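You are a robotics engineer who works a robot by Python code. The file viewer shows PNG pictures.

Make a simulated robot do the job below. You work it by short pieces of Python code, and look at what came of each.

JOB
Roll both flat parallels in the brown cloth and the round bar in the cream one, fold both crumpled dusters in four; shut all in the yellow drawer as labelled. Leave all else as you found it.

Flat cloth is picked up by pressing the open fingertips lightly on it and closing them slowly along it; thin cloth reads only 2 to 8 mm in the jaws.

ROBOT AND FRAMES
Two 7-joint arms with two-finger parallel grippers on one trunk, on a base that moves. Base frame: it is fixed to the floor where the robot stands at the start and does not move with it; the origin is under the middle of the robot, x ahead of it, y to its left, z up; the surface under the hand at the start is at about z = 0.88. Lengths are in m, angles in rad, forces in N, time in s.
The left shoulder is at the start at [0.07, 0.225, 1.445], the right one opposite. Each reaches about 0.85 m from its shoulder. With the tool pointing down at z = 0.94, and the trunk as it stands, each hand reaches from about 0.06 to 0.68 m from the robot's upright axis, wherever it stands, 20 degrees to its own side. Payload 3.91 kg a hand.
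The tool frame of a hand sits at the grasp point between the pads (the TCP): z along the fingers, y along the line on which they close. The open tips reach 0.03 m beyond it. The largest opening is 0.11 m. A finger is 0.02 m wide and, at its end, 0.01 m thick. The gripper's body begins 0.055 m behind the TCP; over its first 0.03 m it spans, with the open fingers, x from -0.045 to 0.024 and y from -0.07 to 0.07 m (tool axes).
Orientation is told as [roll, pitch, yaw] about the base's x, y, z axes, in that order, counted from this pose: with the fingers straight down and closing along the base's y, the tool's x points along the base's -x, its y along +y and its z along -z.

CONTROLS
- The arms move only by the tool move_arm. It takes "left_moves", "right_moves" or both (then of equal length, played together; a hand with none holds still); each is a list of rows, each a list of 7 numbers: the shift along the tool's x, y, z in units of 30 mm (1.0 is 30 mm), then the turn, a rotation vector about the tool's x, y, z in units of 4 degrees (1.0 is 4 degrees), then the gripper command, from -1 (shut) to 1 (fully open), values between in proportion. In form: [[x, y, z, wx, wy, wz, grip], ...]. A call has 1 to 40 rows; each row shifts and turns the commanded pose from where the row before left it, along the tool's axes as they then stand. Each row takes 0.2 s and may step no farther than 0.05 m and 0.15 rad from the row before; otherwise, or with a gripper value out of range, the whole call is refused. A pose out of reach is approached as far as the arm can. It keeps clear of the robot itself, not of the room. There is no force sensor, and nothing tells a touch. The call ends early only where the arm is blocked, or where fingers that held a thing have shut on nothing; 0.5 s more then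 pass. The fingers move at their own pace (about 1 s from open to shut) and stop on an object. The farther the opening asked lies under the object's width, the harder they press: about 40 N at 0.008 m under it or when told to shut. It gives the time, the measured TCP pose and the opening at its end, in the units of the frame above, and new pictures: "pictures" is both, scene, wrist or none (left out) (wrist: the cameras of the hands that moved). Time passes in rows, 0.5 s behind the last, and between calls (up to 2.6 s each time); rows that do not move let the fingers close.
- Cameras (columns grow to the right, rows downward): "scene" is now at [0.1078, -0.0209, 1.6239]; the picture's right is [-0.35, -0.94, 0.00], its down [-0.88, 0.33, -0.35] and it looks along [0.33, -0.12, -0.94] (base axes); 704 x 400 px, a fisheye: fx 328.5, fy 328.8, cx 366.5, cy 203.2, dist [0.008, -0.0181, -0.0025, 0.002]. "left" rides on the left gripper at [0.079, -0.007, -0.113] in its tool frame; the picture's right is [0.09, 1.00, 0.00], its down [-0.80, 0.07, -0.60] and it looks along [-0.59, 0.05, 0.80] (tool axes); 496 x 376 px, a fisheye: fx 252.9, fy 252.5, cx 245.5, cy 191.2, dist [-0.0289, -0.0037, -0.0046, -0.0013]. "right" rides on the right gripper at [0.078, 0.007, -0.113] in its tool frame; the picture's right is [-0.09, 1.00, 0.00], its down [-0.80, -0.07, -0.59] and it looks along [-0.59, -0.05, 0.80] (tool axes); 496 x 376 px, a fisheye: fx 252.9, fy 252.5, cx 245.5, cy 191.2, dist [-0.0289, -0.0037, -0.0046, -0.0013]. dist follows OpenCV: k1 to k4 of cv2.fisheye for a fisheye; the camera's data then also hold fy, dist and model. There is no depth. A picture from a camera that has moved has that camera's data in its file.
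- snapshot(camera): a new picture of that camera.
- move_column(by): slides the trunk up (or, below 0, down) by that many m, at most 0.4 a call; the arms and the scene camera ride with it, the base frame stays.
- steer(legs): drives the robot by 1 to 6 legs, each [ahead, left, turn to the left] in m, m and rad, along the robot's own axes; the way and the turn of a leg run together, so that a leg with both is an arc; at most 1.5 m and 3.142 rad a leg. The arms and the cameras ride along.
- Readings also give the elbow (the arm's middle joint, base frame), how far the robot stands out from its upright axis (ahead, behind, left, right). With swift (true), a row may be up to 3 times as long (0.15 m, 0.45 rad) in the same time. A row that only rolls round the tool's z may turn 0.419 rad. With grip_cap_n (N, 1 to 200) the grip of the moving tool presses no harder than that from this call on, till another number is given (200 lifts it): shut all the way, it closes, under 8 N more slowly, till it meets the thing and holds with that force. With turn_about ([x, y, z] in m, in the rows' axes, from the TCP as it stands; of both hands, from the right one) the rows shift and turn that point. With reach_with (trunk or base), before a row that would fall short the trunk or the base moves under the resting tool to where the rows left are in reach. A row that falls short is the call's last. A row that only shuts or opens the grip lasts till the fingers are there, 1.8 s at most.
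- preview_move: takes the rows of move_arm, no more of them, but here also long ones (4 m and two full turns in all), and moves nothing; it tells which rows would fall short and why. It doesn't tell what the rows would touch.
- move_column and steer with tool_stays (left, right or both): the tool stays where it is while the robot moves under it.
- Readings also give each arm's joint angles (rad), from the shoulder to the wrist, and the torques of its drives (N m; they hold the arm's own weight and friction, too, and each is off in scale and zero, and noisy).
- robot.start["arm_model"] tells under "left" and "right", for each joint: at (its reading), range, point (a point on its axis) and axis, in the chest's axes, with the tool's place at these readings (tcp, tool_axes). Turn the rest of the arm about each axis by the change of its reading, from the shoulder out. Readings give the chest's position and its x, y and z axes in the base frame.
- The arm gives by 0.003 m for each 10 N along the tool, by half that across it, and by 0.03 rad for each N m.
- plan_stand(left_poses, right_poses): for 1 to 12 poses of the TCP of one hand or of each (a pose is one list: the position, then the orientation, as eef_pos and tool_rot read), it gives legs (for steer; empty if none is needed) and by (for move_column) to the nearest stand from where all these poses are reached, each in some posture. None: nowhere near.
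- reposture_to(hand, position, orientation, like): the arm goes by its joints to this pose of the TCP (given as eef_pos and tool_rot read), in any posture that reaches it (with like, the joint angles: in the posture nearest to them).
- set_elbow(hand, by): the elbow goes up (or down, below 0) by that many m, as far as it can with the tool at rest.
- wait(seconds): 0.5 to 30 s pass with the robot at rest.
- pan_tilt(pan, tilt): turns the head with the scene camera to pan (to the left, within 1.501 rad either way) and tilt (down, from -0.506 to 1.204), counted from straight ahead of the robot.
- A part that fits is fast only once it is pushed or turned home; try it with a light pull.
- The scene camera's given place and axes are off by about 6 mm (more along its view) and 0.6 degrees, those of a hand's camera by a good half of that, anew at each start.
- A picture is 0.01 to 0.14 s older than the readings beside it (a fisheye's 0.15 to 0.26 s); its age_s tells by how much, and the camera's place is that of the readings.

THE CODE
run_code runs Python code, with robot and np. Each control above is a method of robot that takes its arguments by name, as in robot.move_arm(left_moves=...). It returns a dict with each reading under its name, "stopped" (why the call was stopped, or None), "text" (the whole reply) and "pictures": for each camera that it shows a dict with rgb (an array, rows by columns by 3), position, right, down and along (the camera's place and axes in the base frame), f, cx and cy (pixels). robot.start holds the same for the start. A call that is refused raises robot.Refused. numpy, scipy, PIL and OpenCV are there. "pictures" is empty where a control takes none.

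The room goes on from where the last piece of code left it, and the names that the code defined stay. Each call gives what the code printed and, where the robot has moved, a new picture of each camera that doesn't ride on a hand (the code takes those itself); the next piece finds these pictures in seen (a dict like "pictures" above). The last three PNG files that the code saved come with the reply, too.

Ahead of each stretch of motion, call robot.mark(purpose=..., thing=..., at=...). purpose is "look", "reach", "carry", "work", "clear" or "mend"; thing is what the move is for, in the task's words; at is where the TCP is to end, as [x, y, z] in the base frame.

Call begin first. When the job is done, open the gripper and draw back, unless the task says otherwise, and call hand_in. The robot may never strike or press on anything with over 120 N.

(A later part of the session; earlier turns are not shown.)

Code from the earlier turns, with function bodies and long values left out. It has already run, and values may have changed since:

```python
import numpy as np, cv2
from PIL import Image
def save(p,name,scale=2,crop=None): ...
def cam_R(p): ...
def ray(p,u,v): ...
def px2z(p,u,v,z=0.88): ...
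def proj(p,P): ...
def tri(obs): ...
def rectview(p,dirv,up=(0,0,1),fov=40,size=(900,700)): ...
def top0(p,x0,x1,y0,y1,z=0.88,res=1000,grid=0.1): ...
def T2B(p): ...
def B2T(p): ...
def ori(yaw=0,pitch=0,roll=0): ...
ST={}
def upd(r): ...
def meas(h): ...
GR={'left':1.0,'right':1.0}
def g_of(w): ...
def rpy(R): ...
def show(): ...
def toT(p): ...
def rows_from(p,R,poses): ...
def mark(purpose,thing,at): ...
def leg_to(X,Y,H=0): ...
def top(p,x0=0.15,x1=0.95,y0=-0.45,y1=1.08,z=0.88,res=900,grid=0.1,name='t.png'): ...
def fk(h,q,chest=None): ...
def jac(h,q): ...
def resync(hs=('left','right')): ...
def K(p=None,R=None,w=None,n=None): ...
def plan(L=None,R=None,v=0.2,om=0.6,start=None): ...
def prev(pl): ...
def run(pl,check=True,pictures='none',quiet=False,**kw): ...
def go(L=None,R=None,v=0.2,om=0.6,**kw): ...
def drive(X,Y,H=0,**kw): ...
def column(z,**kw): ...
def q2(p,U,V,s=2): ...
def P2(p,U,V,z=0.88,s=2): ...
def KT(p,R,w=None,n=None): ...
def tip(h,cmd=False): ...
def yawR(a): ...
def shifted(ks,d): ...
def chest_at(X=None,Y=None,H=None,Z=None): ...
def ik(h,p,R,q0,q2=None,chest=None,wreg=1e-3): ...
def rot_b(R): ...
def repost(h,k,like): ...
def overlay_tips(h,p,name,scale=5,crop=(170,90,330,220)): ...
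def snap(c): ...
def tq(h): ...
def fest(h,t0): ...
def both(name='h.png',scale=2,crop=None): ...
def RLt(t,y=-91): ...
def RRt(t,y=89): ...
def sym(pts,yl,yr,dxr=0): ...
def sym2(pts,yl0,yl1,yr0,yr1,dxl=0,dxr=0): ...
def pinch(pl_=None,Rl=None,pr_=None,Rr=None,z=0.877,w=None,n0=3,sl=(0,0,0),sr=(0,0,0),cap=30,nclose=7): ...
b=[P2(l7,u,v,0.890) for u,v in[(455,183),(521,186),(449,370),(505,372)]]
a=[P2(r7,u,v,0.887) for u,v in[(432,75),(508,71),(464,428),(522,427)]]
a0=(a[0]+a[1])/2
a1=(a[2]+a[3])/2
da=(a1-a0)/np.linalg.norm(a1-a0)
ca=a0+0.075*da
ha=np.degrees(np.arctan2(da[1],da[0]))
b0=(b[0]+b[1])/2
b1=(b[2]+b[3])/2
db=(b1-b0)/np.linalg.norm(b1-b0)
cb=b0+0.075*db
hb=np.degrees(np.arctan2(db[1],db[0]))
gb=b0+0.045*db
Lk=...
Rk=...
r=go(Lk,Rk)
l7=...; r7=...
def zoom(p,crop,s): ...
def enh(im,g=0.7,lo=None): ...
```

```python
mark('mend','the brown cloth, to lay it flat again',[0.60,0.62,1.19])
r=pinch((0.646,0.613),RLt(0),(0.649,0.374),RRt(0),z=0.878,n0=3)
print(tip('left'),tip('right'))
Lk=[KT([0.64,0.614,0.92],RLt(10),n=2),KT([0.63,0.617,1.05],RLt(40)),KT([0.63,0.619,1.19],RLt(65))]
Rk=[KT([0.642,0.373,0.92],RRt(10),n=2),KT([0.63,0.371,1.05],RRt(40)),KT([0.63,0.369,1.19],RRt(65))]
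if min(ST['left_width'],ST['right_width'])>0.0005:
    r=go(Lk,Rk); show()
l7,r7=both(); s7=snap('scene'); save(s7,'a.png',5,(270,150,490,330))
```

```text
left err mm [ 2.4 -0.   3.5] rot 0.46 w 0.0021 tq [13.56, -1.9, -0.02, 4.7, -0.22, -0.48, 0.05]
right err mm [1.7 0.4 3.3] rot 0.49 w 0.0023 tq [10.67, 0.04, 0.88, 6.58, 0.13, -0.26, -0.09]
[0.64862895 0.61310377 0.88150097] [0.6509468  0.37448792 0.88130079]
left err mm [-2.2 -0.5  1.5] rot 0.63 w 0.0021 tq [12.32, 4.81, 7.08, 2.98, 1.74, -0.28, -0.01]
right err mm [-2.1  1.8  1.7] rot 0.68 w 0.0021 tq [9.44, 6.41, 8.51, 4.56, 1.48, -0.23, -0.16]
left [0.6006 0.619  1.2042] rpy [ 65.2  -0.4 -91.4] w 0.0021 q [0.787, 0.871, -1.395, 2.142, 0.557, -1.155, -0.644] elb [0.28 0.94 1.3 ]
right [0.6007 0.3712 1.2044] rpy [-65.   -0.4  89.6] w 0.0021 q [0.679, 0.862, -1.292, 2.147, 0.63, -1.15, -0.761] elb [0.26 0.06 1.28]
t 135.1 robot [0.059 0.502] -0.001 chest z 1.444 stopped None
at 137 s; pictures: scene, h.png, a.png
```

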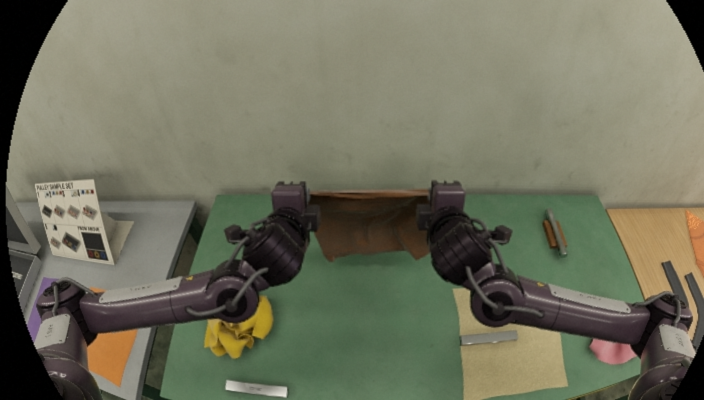

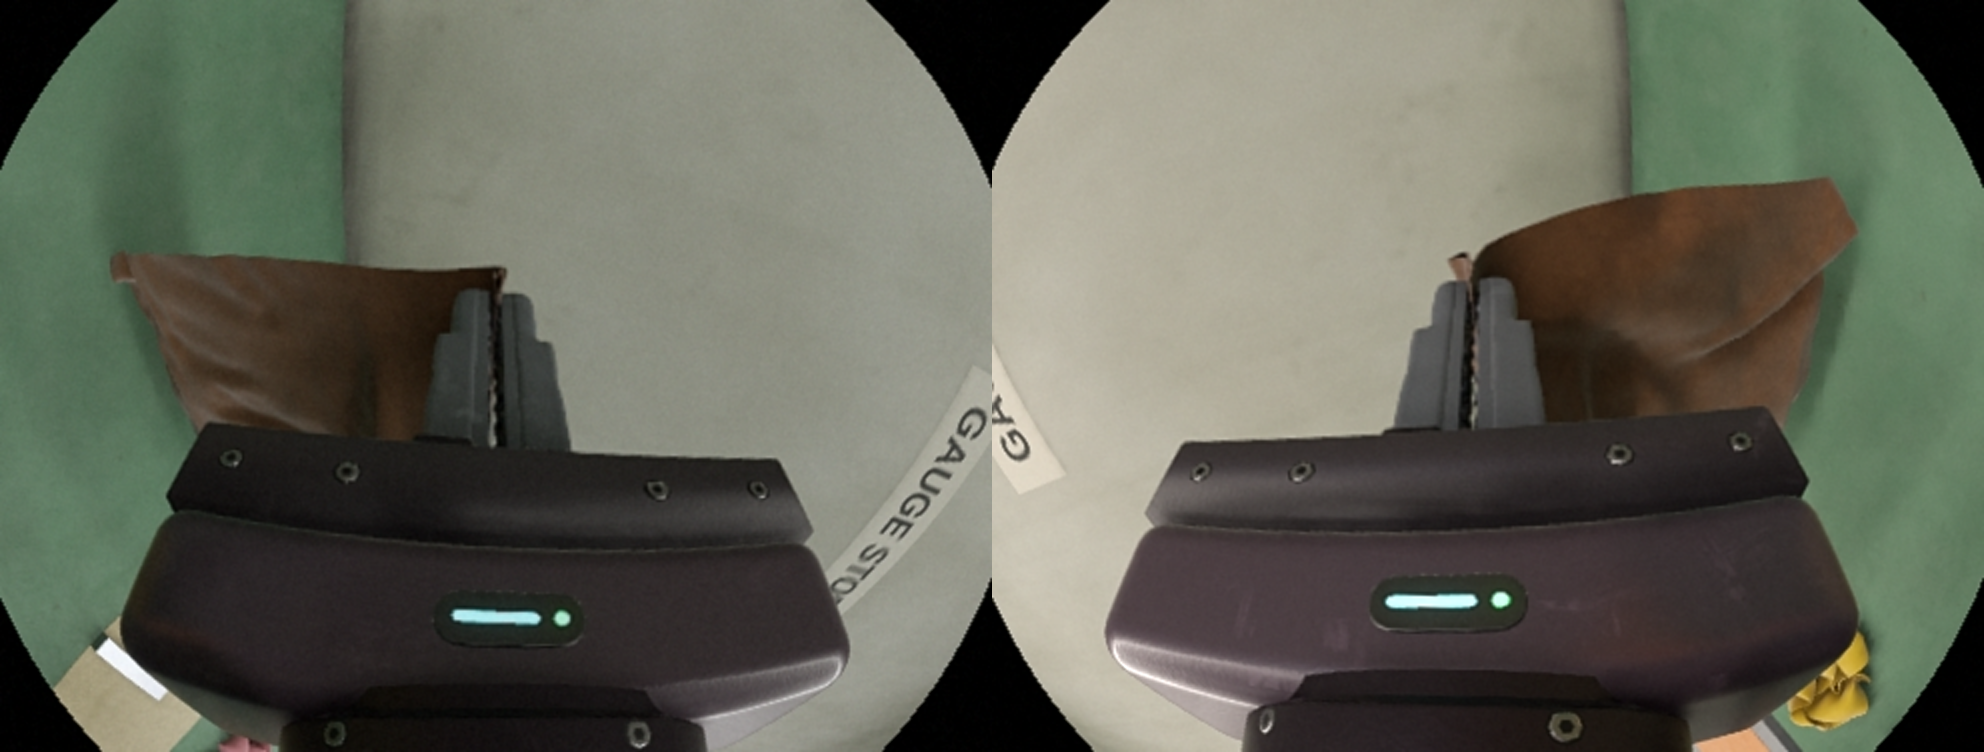

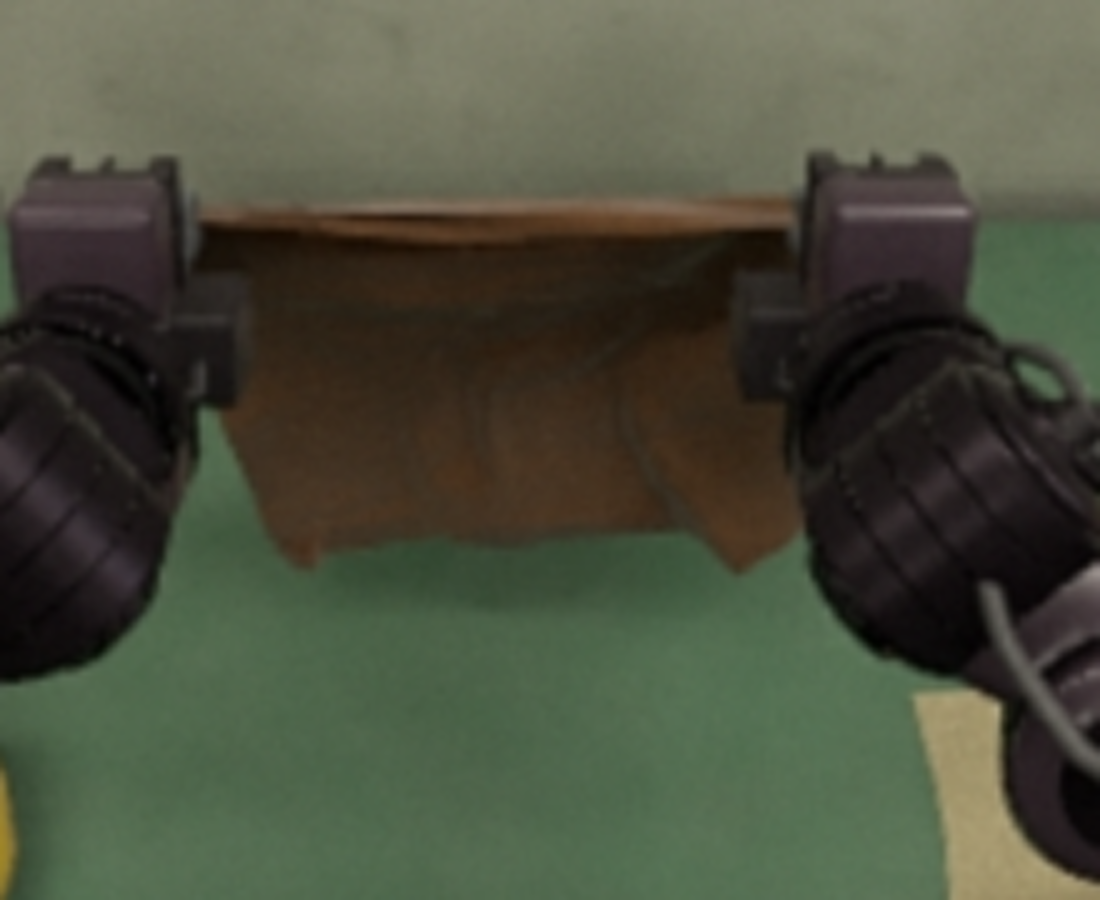

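```python
def two(pts,yl,yr): 
    return [KT([x,yl,z],RLt(t),w,n) for x,z,t,w,n in pts],[KT([x,yr,z],RRt(t),w,n) for x,z,t,w,n in pts]
for x0,t0_ in((0.50,55),(0.47,50),(0.45,45),(0.43,45)):
    Lk,Rk=two([(x0,1.175,t0_,None,6),(x0+0.02,1.13,t0_-3,None,3),(x0+0.15,1.0,40,None,6),(x0+0.275,0.895,35,None,6)],0.62,0.368)
    print(x0,prev(plan(Lk,Rk))[:200])
```

```text
0.5 every row is in reach
0.47 every row is in reach
0.45 left hand would fall short: row 6 (row 6: joint 4, 5 at its end (1 is at the shoulder); short by 0.013 m and 0.035 rad; another posture of the arm reaches the last pose; with reach_with the robot look
0.43 left hand would fall short: row 5, 6 (row 5: joint 3, 4 at its end (1 is at the shoulder); short by 0.023 m and 0.035 rad; another posture of the arm reaches the last pose; with reach_with the robot l
at 138 s; pictures: scene
```

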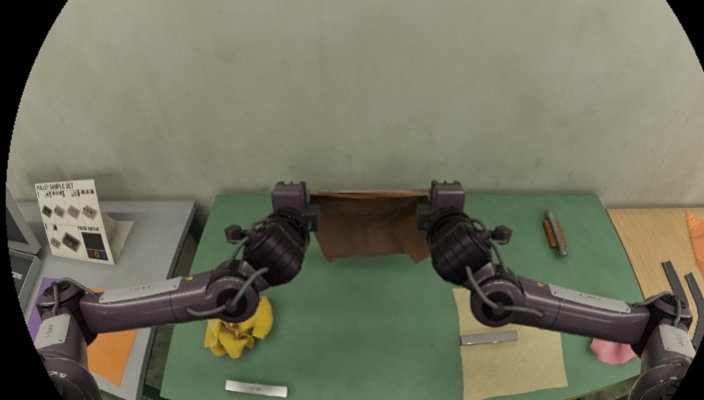

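```python
x0=0.47
Lk,Rk=two([(x0,1.172,50,None,6),(x0+0.015,1.13,47,None,3),(x0+0.145,1.0,40,None,6),(x0+0.265,0.893,35,None,6)],0.62,0.368)
r=go(Lk,Rk); show()
s7=snap('scene'); top(s7,0.35,0.85,0.25,0.75,z=0.877,res=1600,grid=0.05);
```

```text
left err mm [ 0.7 -1.4  3.4] rot 0.68 w 0.0021 tq [15.3, 1.45, 2.32, 6.73, 1.62, 0.04, 0.05]
right err mm [0.2 0.7 3.3] rot 0.76 w 0.0021 tq [12.36, 2.64, 3.39, 9.16, 1.31, 0.13, -0.05]
left [0.7185 0.6189 0.921 ] rpy [ 35.6  -0.1 -91.3] w 0.0021 q [0.459, 0.056, -0.48, 0.929, 0.019, -0.749, -1.121] elb [0.28 0.73 1.18]
right [0.718  0.369  0.9209] rpy [-35.6  -0.2  89.4] w 0.0021 q [0.44, 0.061, -0.438, 0.946, 0.038, -0.756, -1.147] elb [0.27 0.27 1.18]
t 143.7 robot [0.059 0.502] -0.001 chest z 1.4437 stopped None
at 144 s; pictures: scene, t.png
```

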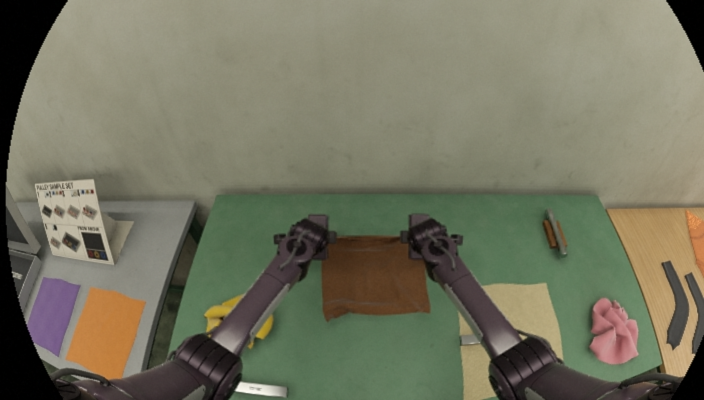

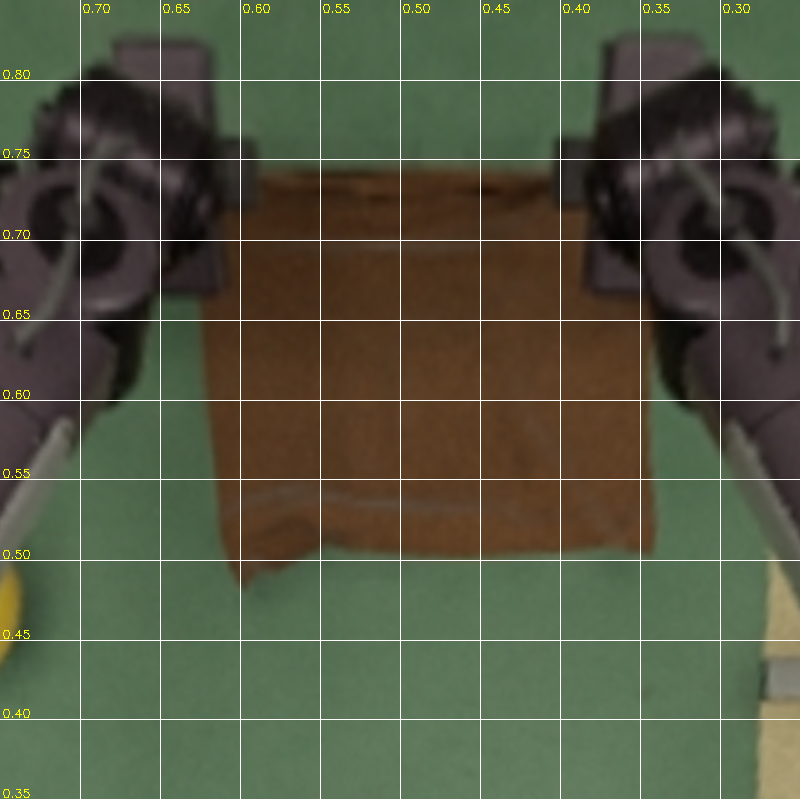

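```python
mark('mend','the first parallel, back onto the brown cloth',[0.57,0.483,0.915])
Lk=[K(w=0.03,n=1),KT([0.73,0.622,0.925],RLt(33),n=2),KT([0.58,0.62,0.935],RLt(10),0.024,n=5),KT([0.53,0.615,0.915],RLt(0),n=3),K(n=2),K(n=1)]
Rk=[K(w=0.03,n=1),KT([0.73,0.366,0.925],RRt(33),n=2),KT([0.50,0.24,0.93],RRt(10),0.045,n=6),KT([0.43,0.20,0.90],ori(89.5),n=3),KT([0.43,0.20,0.8835],ori(89.5),n=2),K(w=0.0,n=1)]
r=go(Lk[:4],Rk[:4]); show()
l7,r7=both(); s7=snap('scene')
```

```text
left err mm [-0.4 -0.1  0.8] rot 0.17 w 0.0242 tq [11.09, -3.01, -0.97, 7.63, 0.01, 0.07, 0.05]
right err mm [ 0.1 -0.9  0.3] rot 0.24 w 0.0432 tq [5.17, 2.86, -0.36, 10.02, 0.12, 0.03, -0.06]
left [0.5296 0.6149 0.9458] rpy [  0.1  -0.1 -91. ] w 0.0242 q [0.112, -0.033, -0.218, 1.48, -0.255, -1.592, -1.115] elb [0.18 0.71 1.15]
right [0.4301 0.1991 0.9303] rpy [-0.2  0.  89.7] w 0.0432 q [-0.199, -0.066, 0.365, 1.77, -0.543, -1.55, -1.391] elb [0.09 0.29 1.15]
t 148.4 robot [0.059 0.502] -0.001 chest z 1.4435 stopped None
at 148 s; pictures: scene, h.png
```

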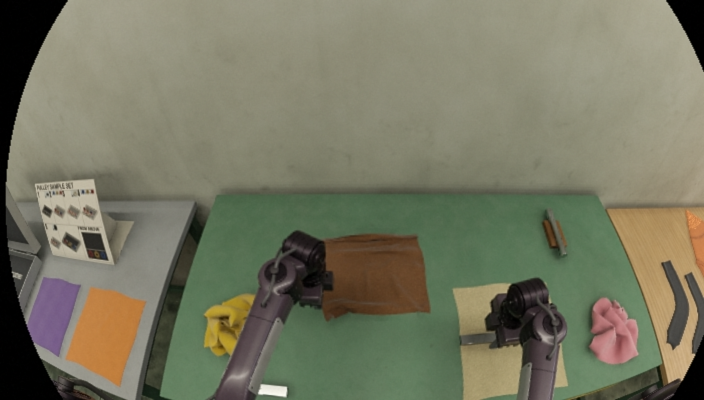

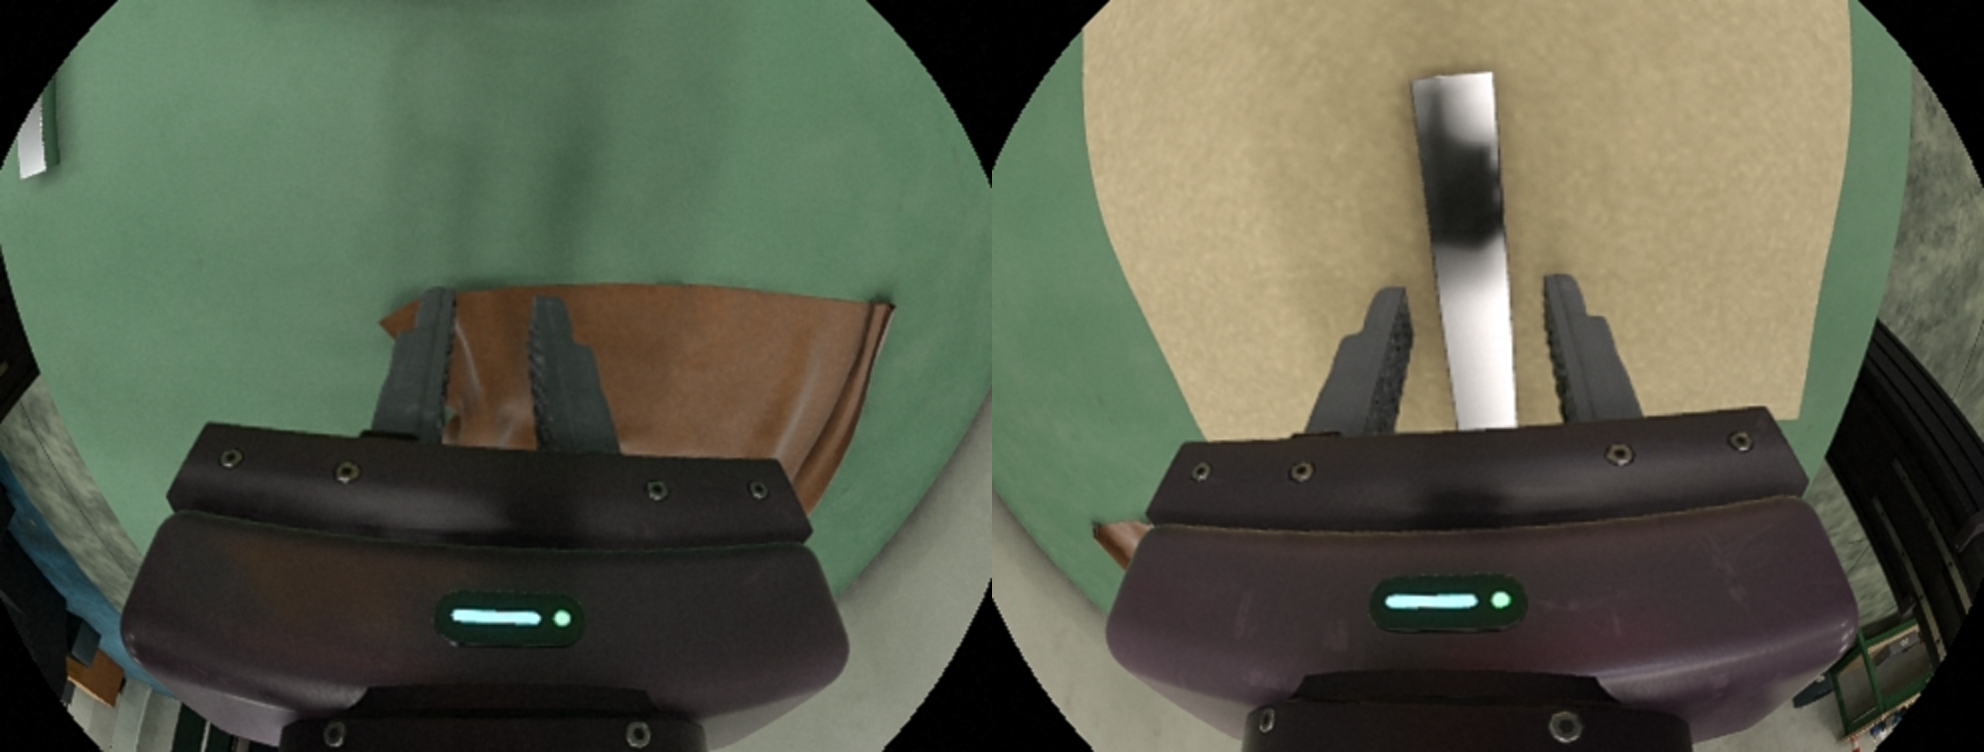

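```python
a=[P2(r7,u,v,0.888) for u,v in[(420,81),(500,72),(464,428),(526,427)]]
a0=(a[0]+a[1])/2; a1=(a[2]+a[3])/2; da=(a1-a0)/np.linalg.norm(a1-a0); ca=a0+0.075*da; ha=np.degrees(np.arctan2(da[1],da[0])); print(ca,ha)
r=go(None,[KT([ca[0],ca[1]-0.005,0.8835],ori(ha),n=2),K(w=0.0,n=1)],grip_cap_n=50)
off=ca[1]-tip('right')[1]; print(off)
Lk=[K(n=2),KT([0.50,0.66,0.92],RLt(0),n=6),K(n=2),K(n=2),K(n=1)]
Rk=[KT([0.44,0.21,0.905],ori(ha),n=2),KT([0.55,0.43,0.91],ori(89.3),n=6),KT([0.571,0.483-off,0.897],ori(89),n=2),KT([0.572,0.483-off,0.8835],ori(89),n=2),K(w=0.045,n=1)]
r=go(Lk,Rk); show()
if r:
    Lk=[K(n=2),KT([0.52,0.59,0.91],RLt(0),n=4),KT([0.517,0.583,0.898],RLt(0),n=2)]
    Rk=[KT([0.567,0.47,0.912],ori(89),n=2),KT([0.525,0.39,0.91],RRt(0),0.024,n=4),KT([0.517,0.383,0.898],RRt(0),n=2)]
    mark('reach','the near edge of the brown cloth',[0.517,0.383,0.91])
    r=go(Lk,Rk)
l7,r7=both(); s7=snap('scene')
```

```text
[0.43141556 0.20139659 0.888     ] 89.45334126069439
right err mm [ 0.2 -1.   0.5] rot 0.21 w 0.0244 tq [4.77, 3.69, 0.31, 10.78, 0.1, 0.07, -0.1]
0.006011937023373742
left err mm [-0.3  0.5 -0.4] rot 0.3 w 0.0242 tq [9.55, -1.72, -1.0, 7.9, 0.02, 0.03, 0.04]
right err mm [ 0.2 -0.5  0.1] rot 0.21 w 0.0445 tq [10.66, -4.99, 0.42, 10.26, 0.0, -0.01, -0.18]
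left [0.4997 0.6605 0.9496] rpy [  0.1  -0.2 -91.2] w 0.0242 q [-0.017, -0.016, -0.105, 1.637, -0.309, -1.618, -1.178] elb [0.14 0.72 1.14]
right [0.5722 0.4765 0.9136] rpy [-0.1 -0.2 89. ] w 0.0445 q [0.365, -0.12, -0.394, 1.058, -0.244, -1.429, -0.902] elb [0.25 0.32 1.17]
t 154.1 robot [0.059 0.502] -0.001 chest z 1.4435 stopped None
left err mm [-0.1 -0.3 -0.1] rot 0.21 w 0.0242 tq [10.64, -4.5, -0.81, 7.96, -0.02, -0.01, 0.05]
right err mm [ 0.4 -0.4  0.4] rot 0.37 w 0.0234 tq [8.15, -2.51, 0.01, 9.94, 0.13, -0.03, -0.07]
at 157 s; pictures: scene, h.png
```

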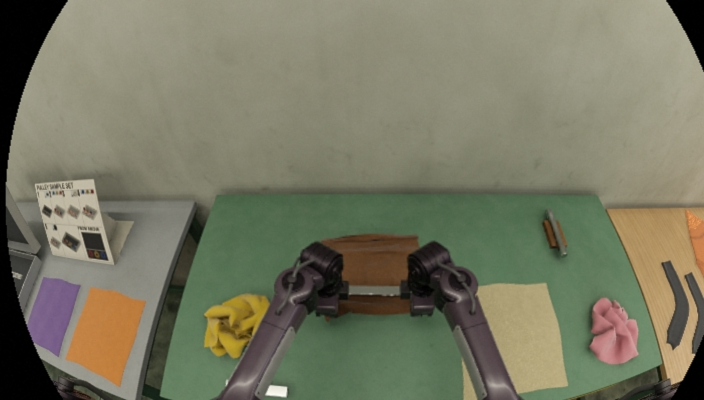

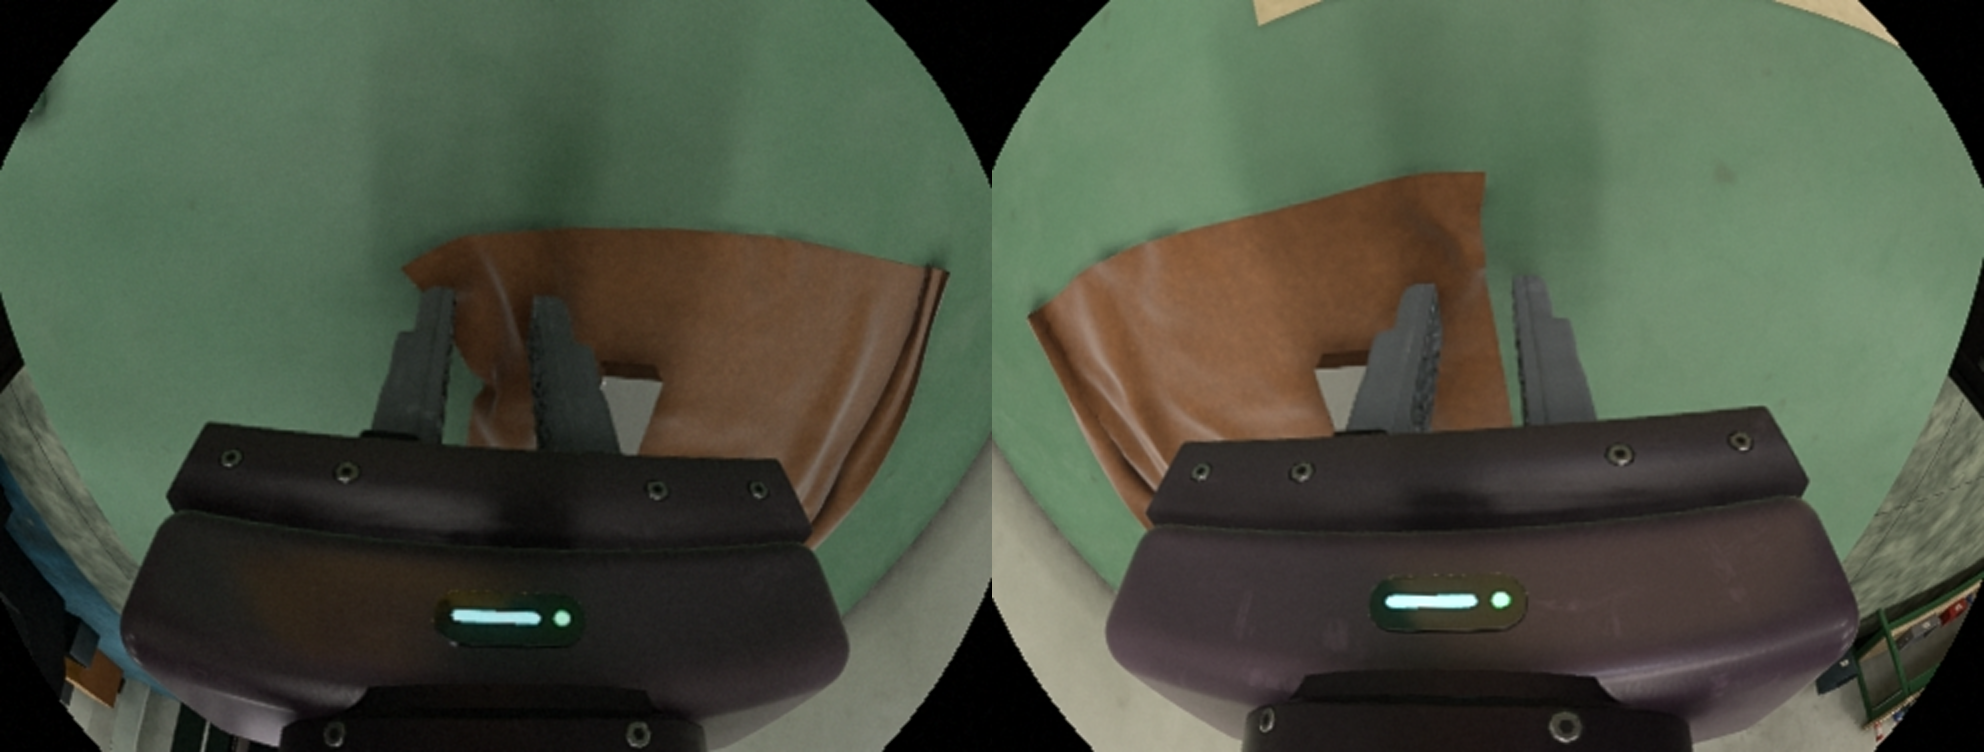

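```python
print([P2(l7,u,v,0.878) for u,v in[(402,268),(456,345),(483,382)]],[P2(r7,u,v,0.878) for u,v in[(493,172),(494,275),(505,340)]],'A',[P2(l7,u,v,0.889) for u,v in[(603,378),(662,381)]],P2(r7,324,369,0.889))
r=pinch((0.523,0.585),RLt(0),(0.532,0.383),RRt(0),z=0.8768,w=0.024,n0=2,sl=(0.003,0,0),sr=(0.003,0,0),cap=15)
print(tip('left'),tip('right'))
l7,r7=both(scale=3,crop=(110,40,380,240))
```

```text
[array([0.4845, 0.5901, 0.878 ]), array([0.5046, 0.5593, 0.878 ]), array([0.5158, 0.5427, 0.878 ])] [array([0.5108, 0.3438, 0.878 ]), array([0.5142, 0.3814, 0.878 ]), array([0.5126, 0.4092, 0.878 ])] A [array([0.5602, 0.5557, 0.889 ]), array([0.5842, 0.556 , 0.889 ])] [0.5824 0.4075 0.889 ]
left err mm [-1.9 -0.6  4.5] rot 0.23 w 0.019 tq [10.29, -3.39, -1.03, 7.61, 0.13, 0.31, 0.09]
OFF stopped in row 6 (left hand): the held thing left the tool; the commanded pose is now the measured one
[0.52401274 0.58439938 0.88130013] [0.53287491 0.382275   0.88090043]
at 159 s; pictures: scene, h.png
```

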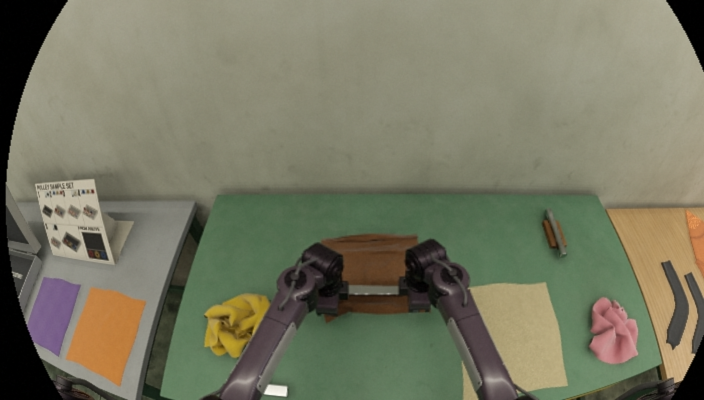

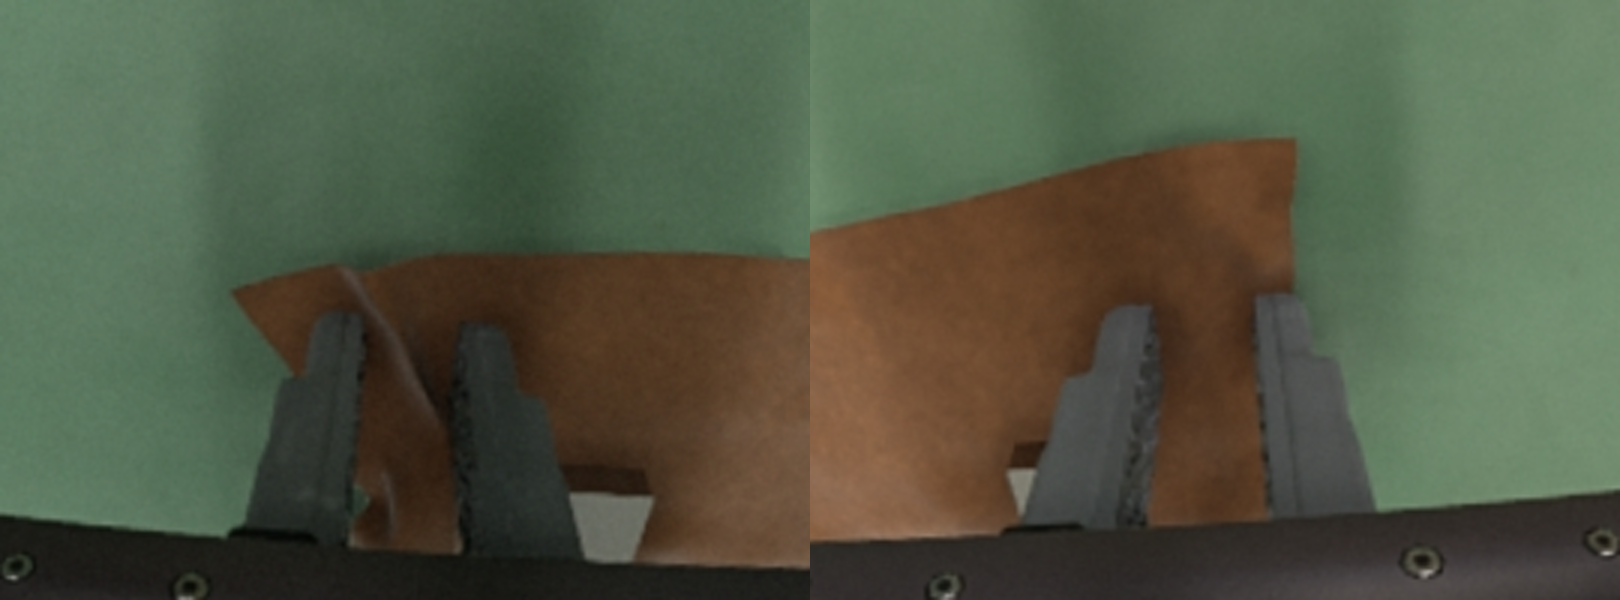

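```python
for h in GR: GR[h]=g_of(ST[h+'_width'])
r=go([KT([0.524,0.585,0.877],RLt(0),n=2),KT([0.526,0.585,0.877],RLt(0),0.0,n=5),K(n=1)],[KT([0.533,0.383,0.877],RRt(0),n=2),KT([0.535,0.383,0.877],RRt(0),0.0,n=5),K(n=1)],grip_cap_n=30)
print(tip('left'),tip('right'))
l7,r7=both(scale=3,crop=(110,40,380,240))
```

```text
left err mm [-1.5 -0.3  4.2] rot 0.25 w 0.0018 tq [8.79, -1.9, -0.57, 4.92, 0.18, 0.59, 0.03]
right err mm [-1.   0.2  3.9] rot 0.17 w 0.0016 tq [7.5, -1.9, 0.25, 6.35, 0.13, 0.75, -0.09]
[0.52443372 0.58459459 0.88120027] [0.53391702 0.38310606 0.88090012]
at 162 s; pictures: scene, h.png
```

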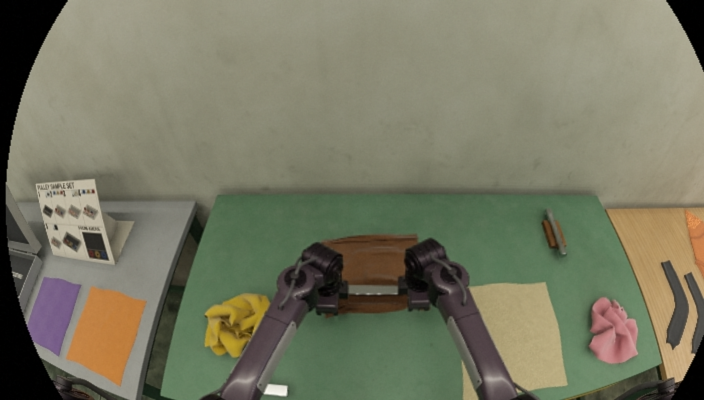

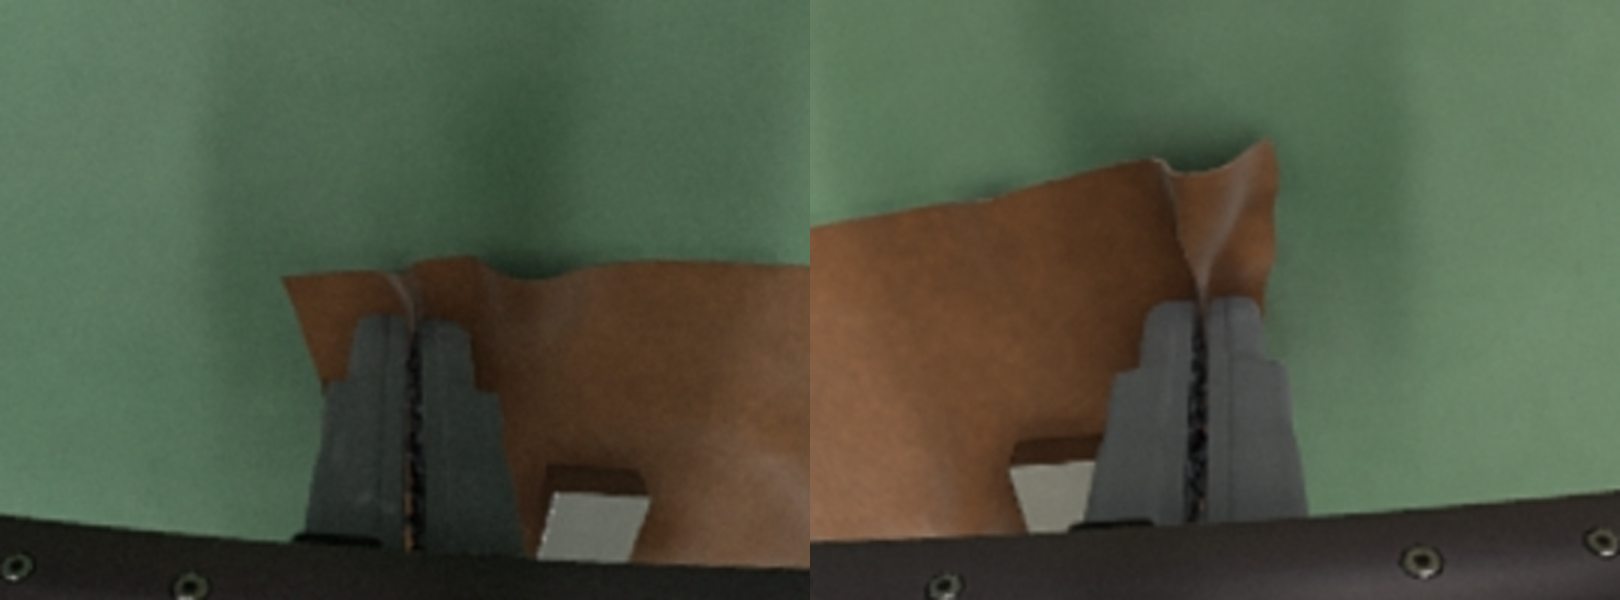

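```python
mark('work','the edge of the brown cloth over the first parallel',[0.60,0.585,0.92])
Lk=[KT([0.536,0.585,0.901],RLt(0),n=2),KT([0.559,0.585,0.911],RLt(0),n=2),KT([0.583,0.585,0.898],RLt(0),n=3),KT([0.584,0.585,0.897],RLt(0),0.006,n=2),KT([0.592,0.585,0.892],RLt(0),n=2),KT([0.604,0.585,0.887],RLt(0),n=3),KT([0.61,0.59,0.915],RLt(0),n=2)]
Rk=[KT([0.542,0.383,0.899],RRt(0),n=2),KT([0.559,0.383,0.908],RRt(0),n=2),KT([0.578,0.383,0.898],RRt(0),n=3),KT([0.579,0.383,0.897],RRt(0),0.006,n=2),KT([0.588,0.383,0.892],RRt(0),n=2),KT([0.601,0.383,0.887],RRt(0),n=3),KT([0.61,0.378,0.915],RRt(0),n=2)]
r=go(Lk,Rk); show()
l7,r7=both(); s7=snap('scene'); save(s7,'a.png',6,(290,220,490,330))
```

```text
left err mm [-0.6  0.7 -0.9] rot 0.21 w 0.0052 tq [15.43, -4.45, -0.83, 7.68, 0.03, 0.11, 0.04]
right err mm [ 0.1  0.1 -0.6] rot 0.19 w 0.0052 tq [12.15, -2.61, 0.26, 10.31, 0.14, 0.12, -0.14]
left [0.6094 0.5907 0.9441] rpy [ -0.2  -0.1 -91. ] w 0.0052 q [0.412, -0.087, -0.232, 1.089, -0.262, -1.506, -1.08] elb [0.27 0.7  1.18]
right [0.6101 0.3781 0.9444] rpy [-0.1  0.  89.2] w 0.0052 q [0.384, -0.051, -0.171, 1.138, -0.283, -1.515, -1.094] elb [0.26 0.3  1.17]
t 165.8 robot [0.059 0.502] -0.001 chest z 1.4443 stopped None
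at 166 s; pictures: scene, h.png, a.png
```

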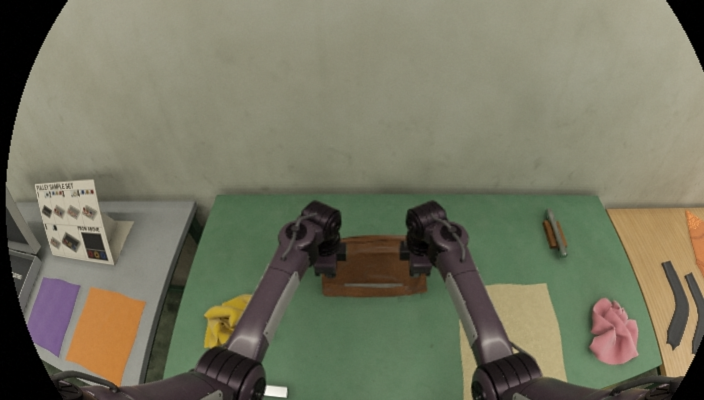

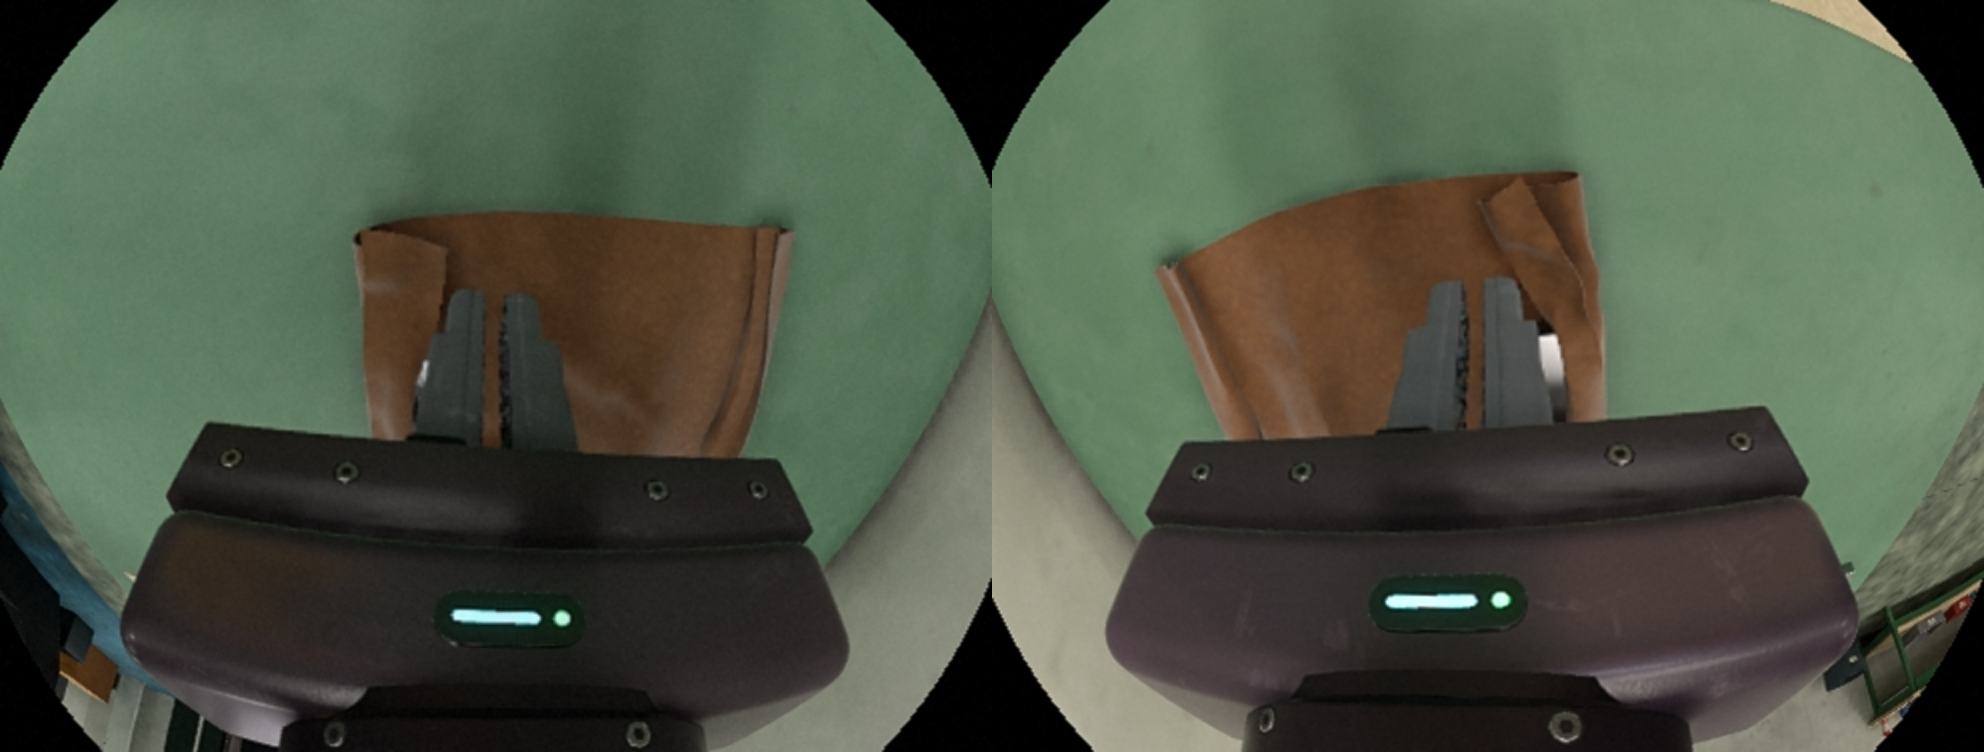

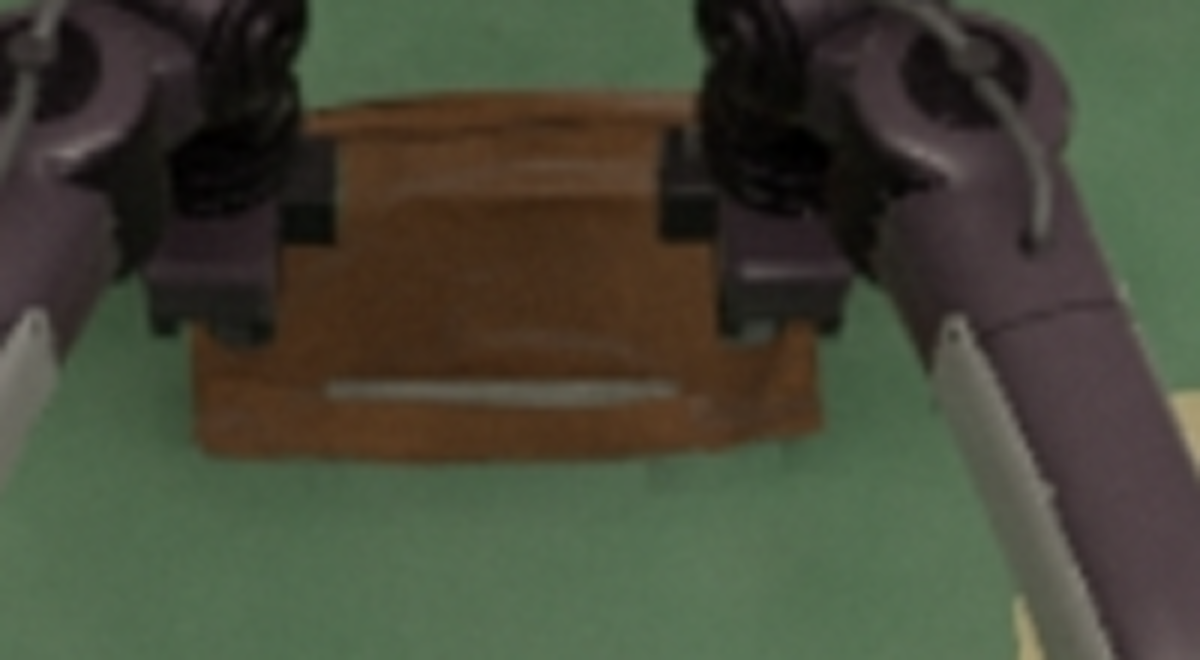

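```python
print('flap edge R',[P2(r7,u,v,0.892) for u,v in[(566,338),(574,380),(577,420)]],'near side',[P2(r7,u,v,0.885) for u,v in[(611,340),(614,415)]])
print('flap edge L',[P2(l7,u,v,0.892) for u,v in[(424,361),(415,385),(413,410)]],'near side',[P2(l7,u,v,0.885) for u,v in[(363,360),(371,430)]])
print([np.round(px2z(s7,(u+.5)/6-.5+290,(v+.5)/6-.5+220,0.89),4) for u,v in[(325,383),(680,383),(520,380),(520,406),(335,398),(670,398),(520,462)]])
Image.fromarray(np.hstack([enh(zoom(l7,(165,105,245,225),8)),enh(zoom(r7,(235,95,315,215),8))])).save('a.png')
```

```text
flap edge R [array([0.5814, 0.4071, 0.892 ]), array([0.5783, 0.428 , 0.892 ]), array([0.5768, 0.4505, 0.892 ])] near side [array([0.5617, 0.4144, 0.885 ]), array([0.5583, 0.4559, 0.885 ])]
flap edge L [array([0.5844, 0.5576, 0.892 ]), array([0.5806, 0.5456, 0.892 ]), array([0.5794, 0.5322, 0.892 ])] near side [array([0.5577, 0.5517, 0.885 ]), array([0.5582, 0.5127, 0.885 ])]
[array([0.5854, 0.5595, 0.89  ]), array([0.5845, 0.4073, 0.89  ]), array([0.587, 0.476, 0.89 ]), array([0.5744, 0.4762, 0.89  ]), array([0.5781, 0.555 , 0.89  ]), array([0.5774, 0.412 , 0.89  ]), array([0.548 , 0.4766, 0.89  ])]
at 166 s; pictures: a.png
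```

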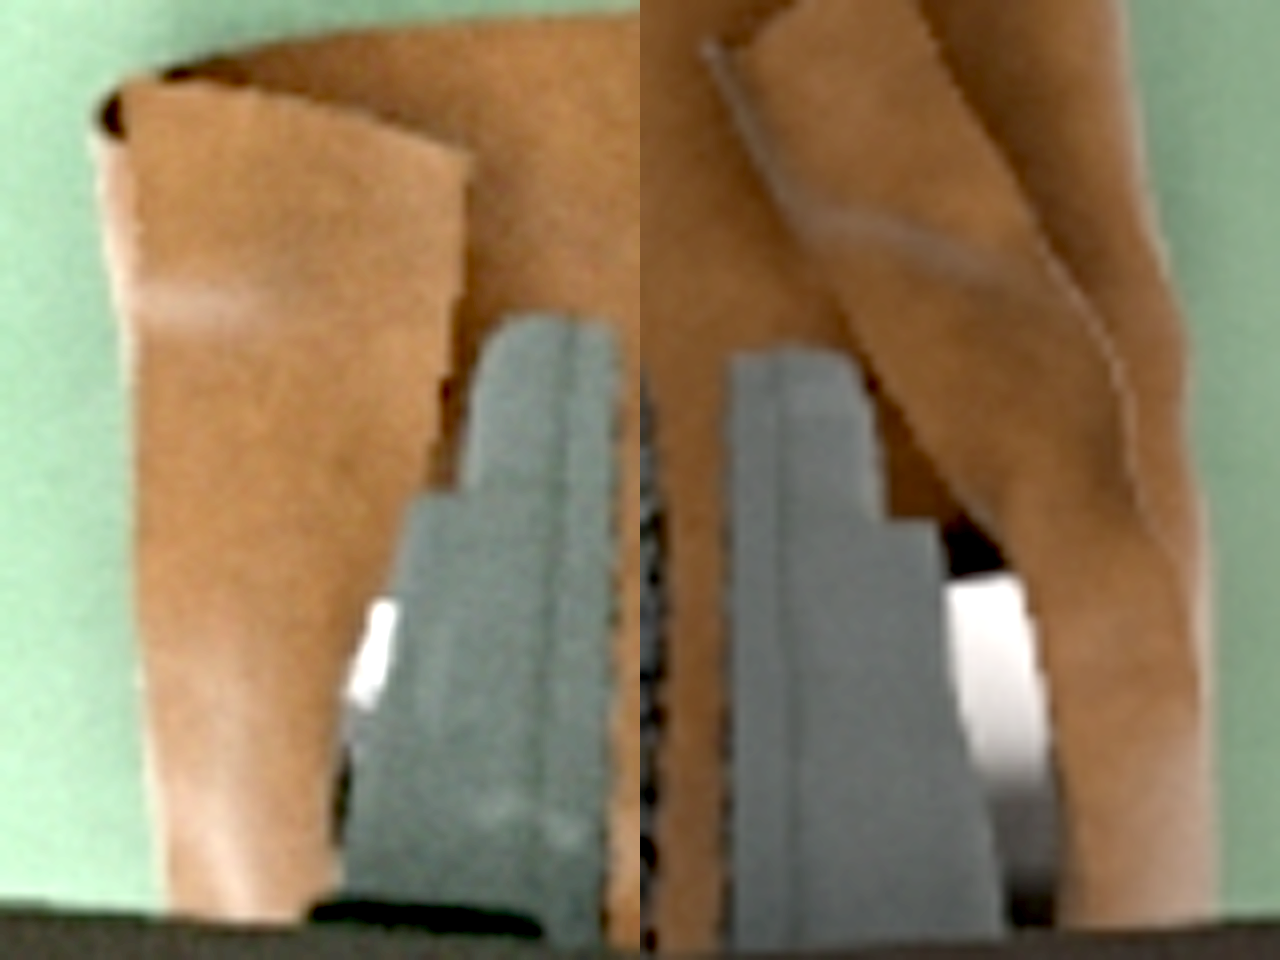

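```python
Lk=[KT([0.48,0.66,0.935],RLt(0),0.045,n=4),KT([0.36,0.72,0.93],ori(-90),n=3),KT([0.31,0.748,0.915],ori(-90),n=2),KT([0.305,0.75,0.905],ori(-90),n=4),K(n=2)]
Rk=[KT([0.575,0.455,0.915],RRt(0),0.0,n=4),KT([0.564,0.476,0.902],RRt(0),n=3),KT([0.565,0.476,0.8935],RRt(0),n=2),KT([0.584,0.476,0.8935],RRt(0),n=4),KT([0.588,0.47,0.915],RRt(0),n=2)]
r=go(Lk,Rk); show()
l7,r7=both()
```

```text
left err mm [-0.2  1.  -0.8] rot 0.21 w 0.0445 tq [0.58, -0.8, -0.66, 7.47, 0.02, -0.04, 0.05]
right err mm [-0.5  0.2 -0.4] rot 0.19 w 0.0 tq [11.53, -6.02, 0.18, 10.06, 0.09, 0.09, -0.13]
left [0.3048 0.751  0.9342] rpy [ -0.2   0.  -90.1] w 0.0445 q [-0.663, -0.061, 0.202, 2.093, -0.499, -1.414, -1.278] elb [-0.04  0.71  1.2 ]
right [0.5875 0.4702 0.9446] rpy [ 0.   0.1 89.2] w 0.0 q [0.394, -0.134, -0.353, 1.094, -0.222, -1.506, -0.958] elb [0.26 0.32 1.18]
t 169.1 robot [0.059 0.502] -0.001 chest z 1.4443 stopped None
at 169 s; pictures: scene, h.png
```

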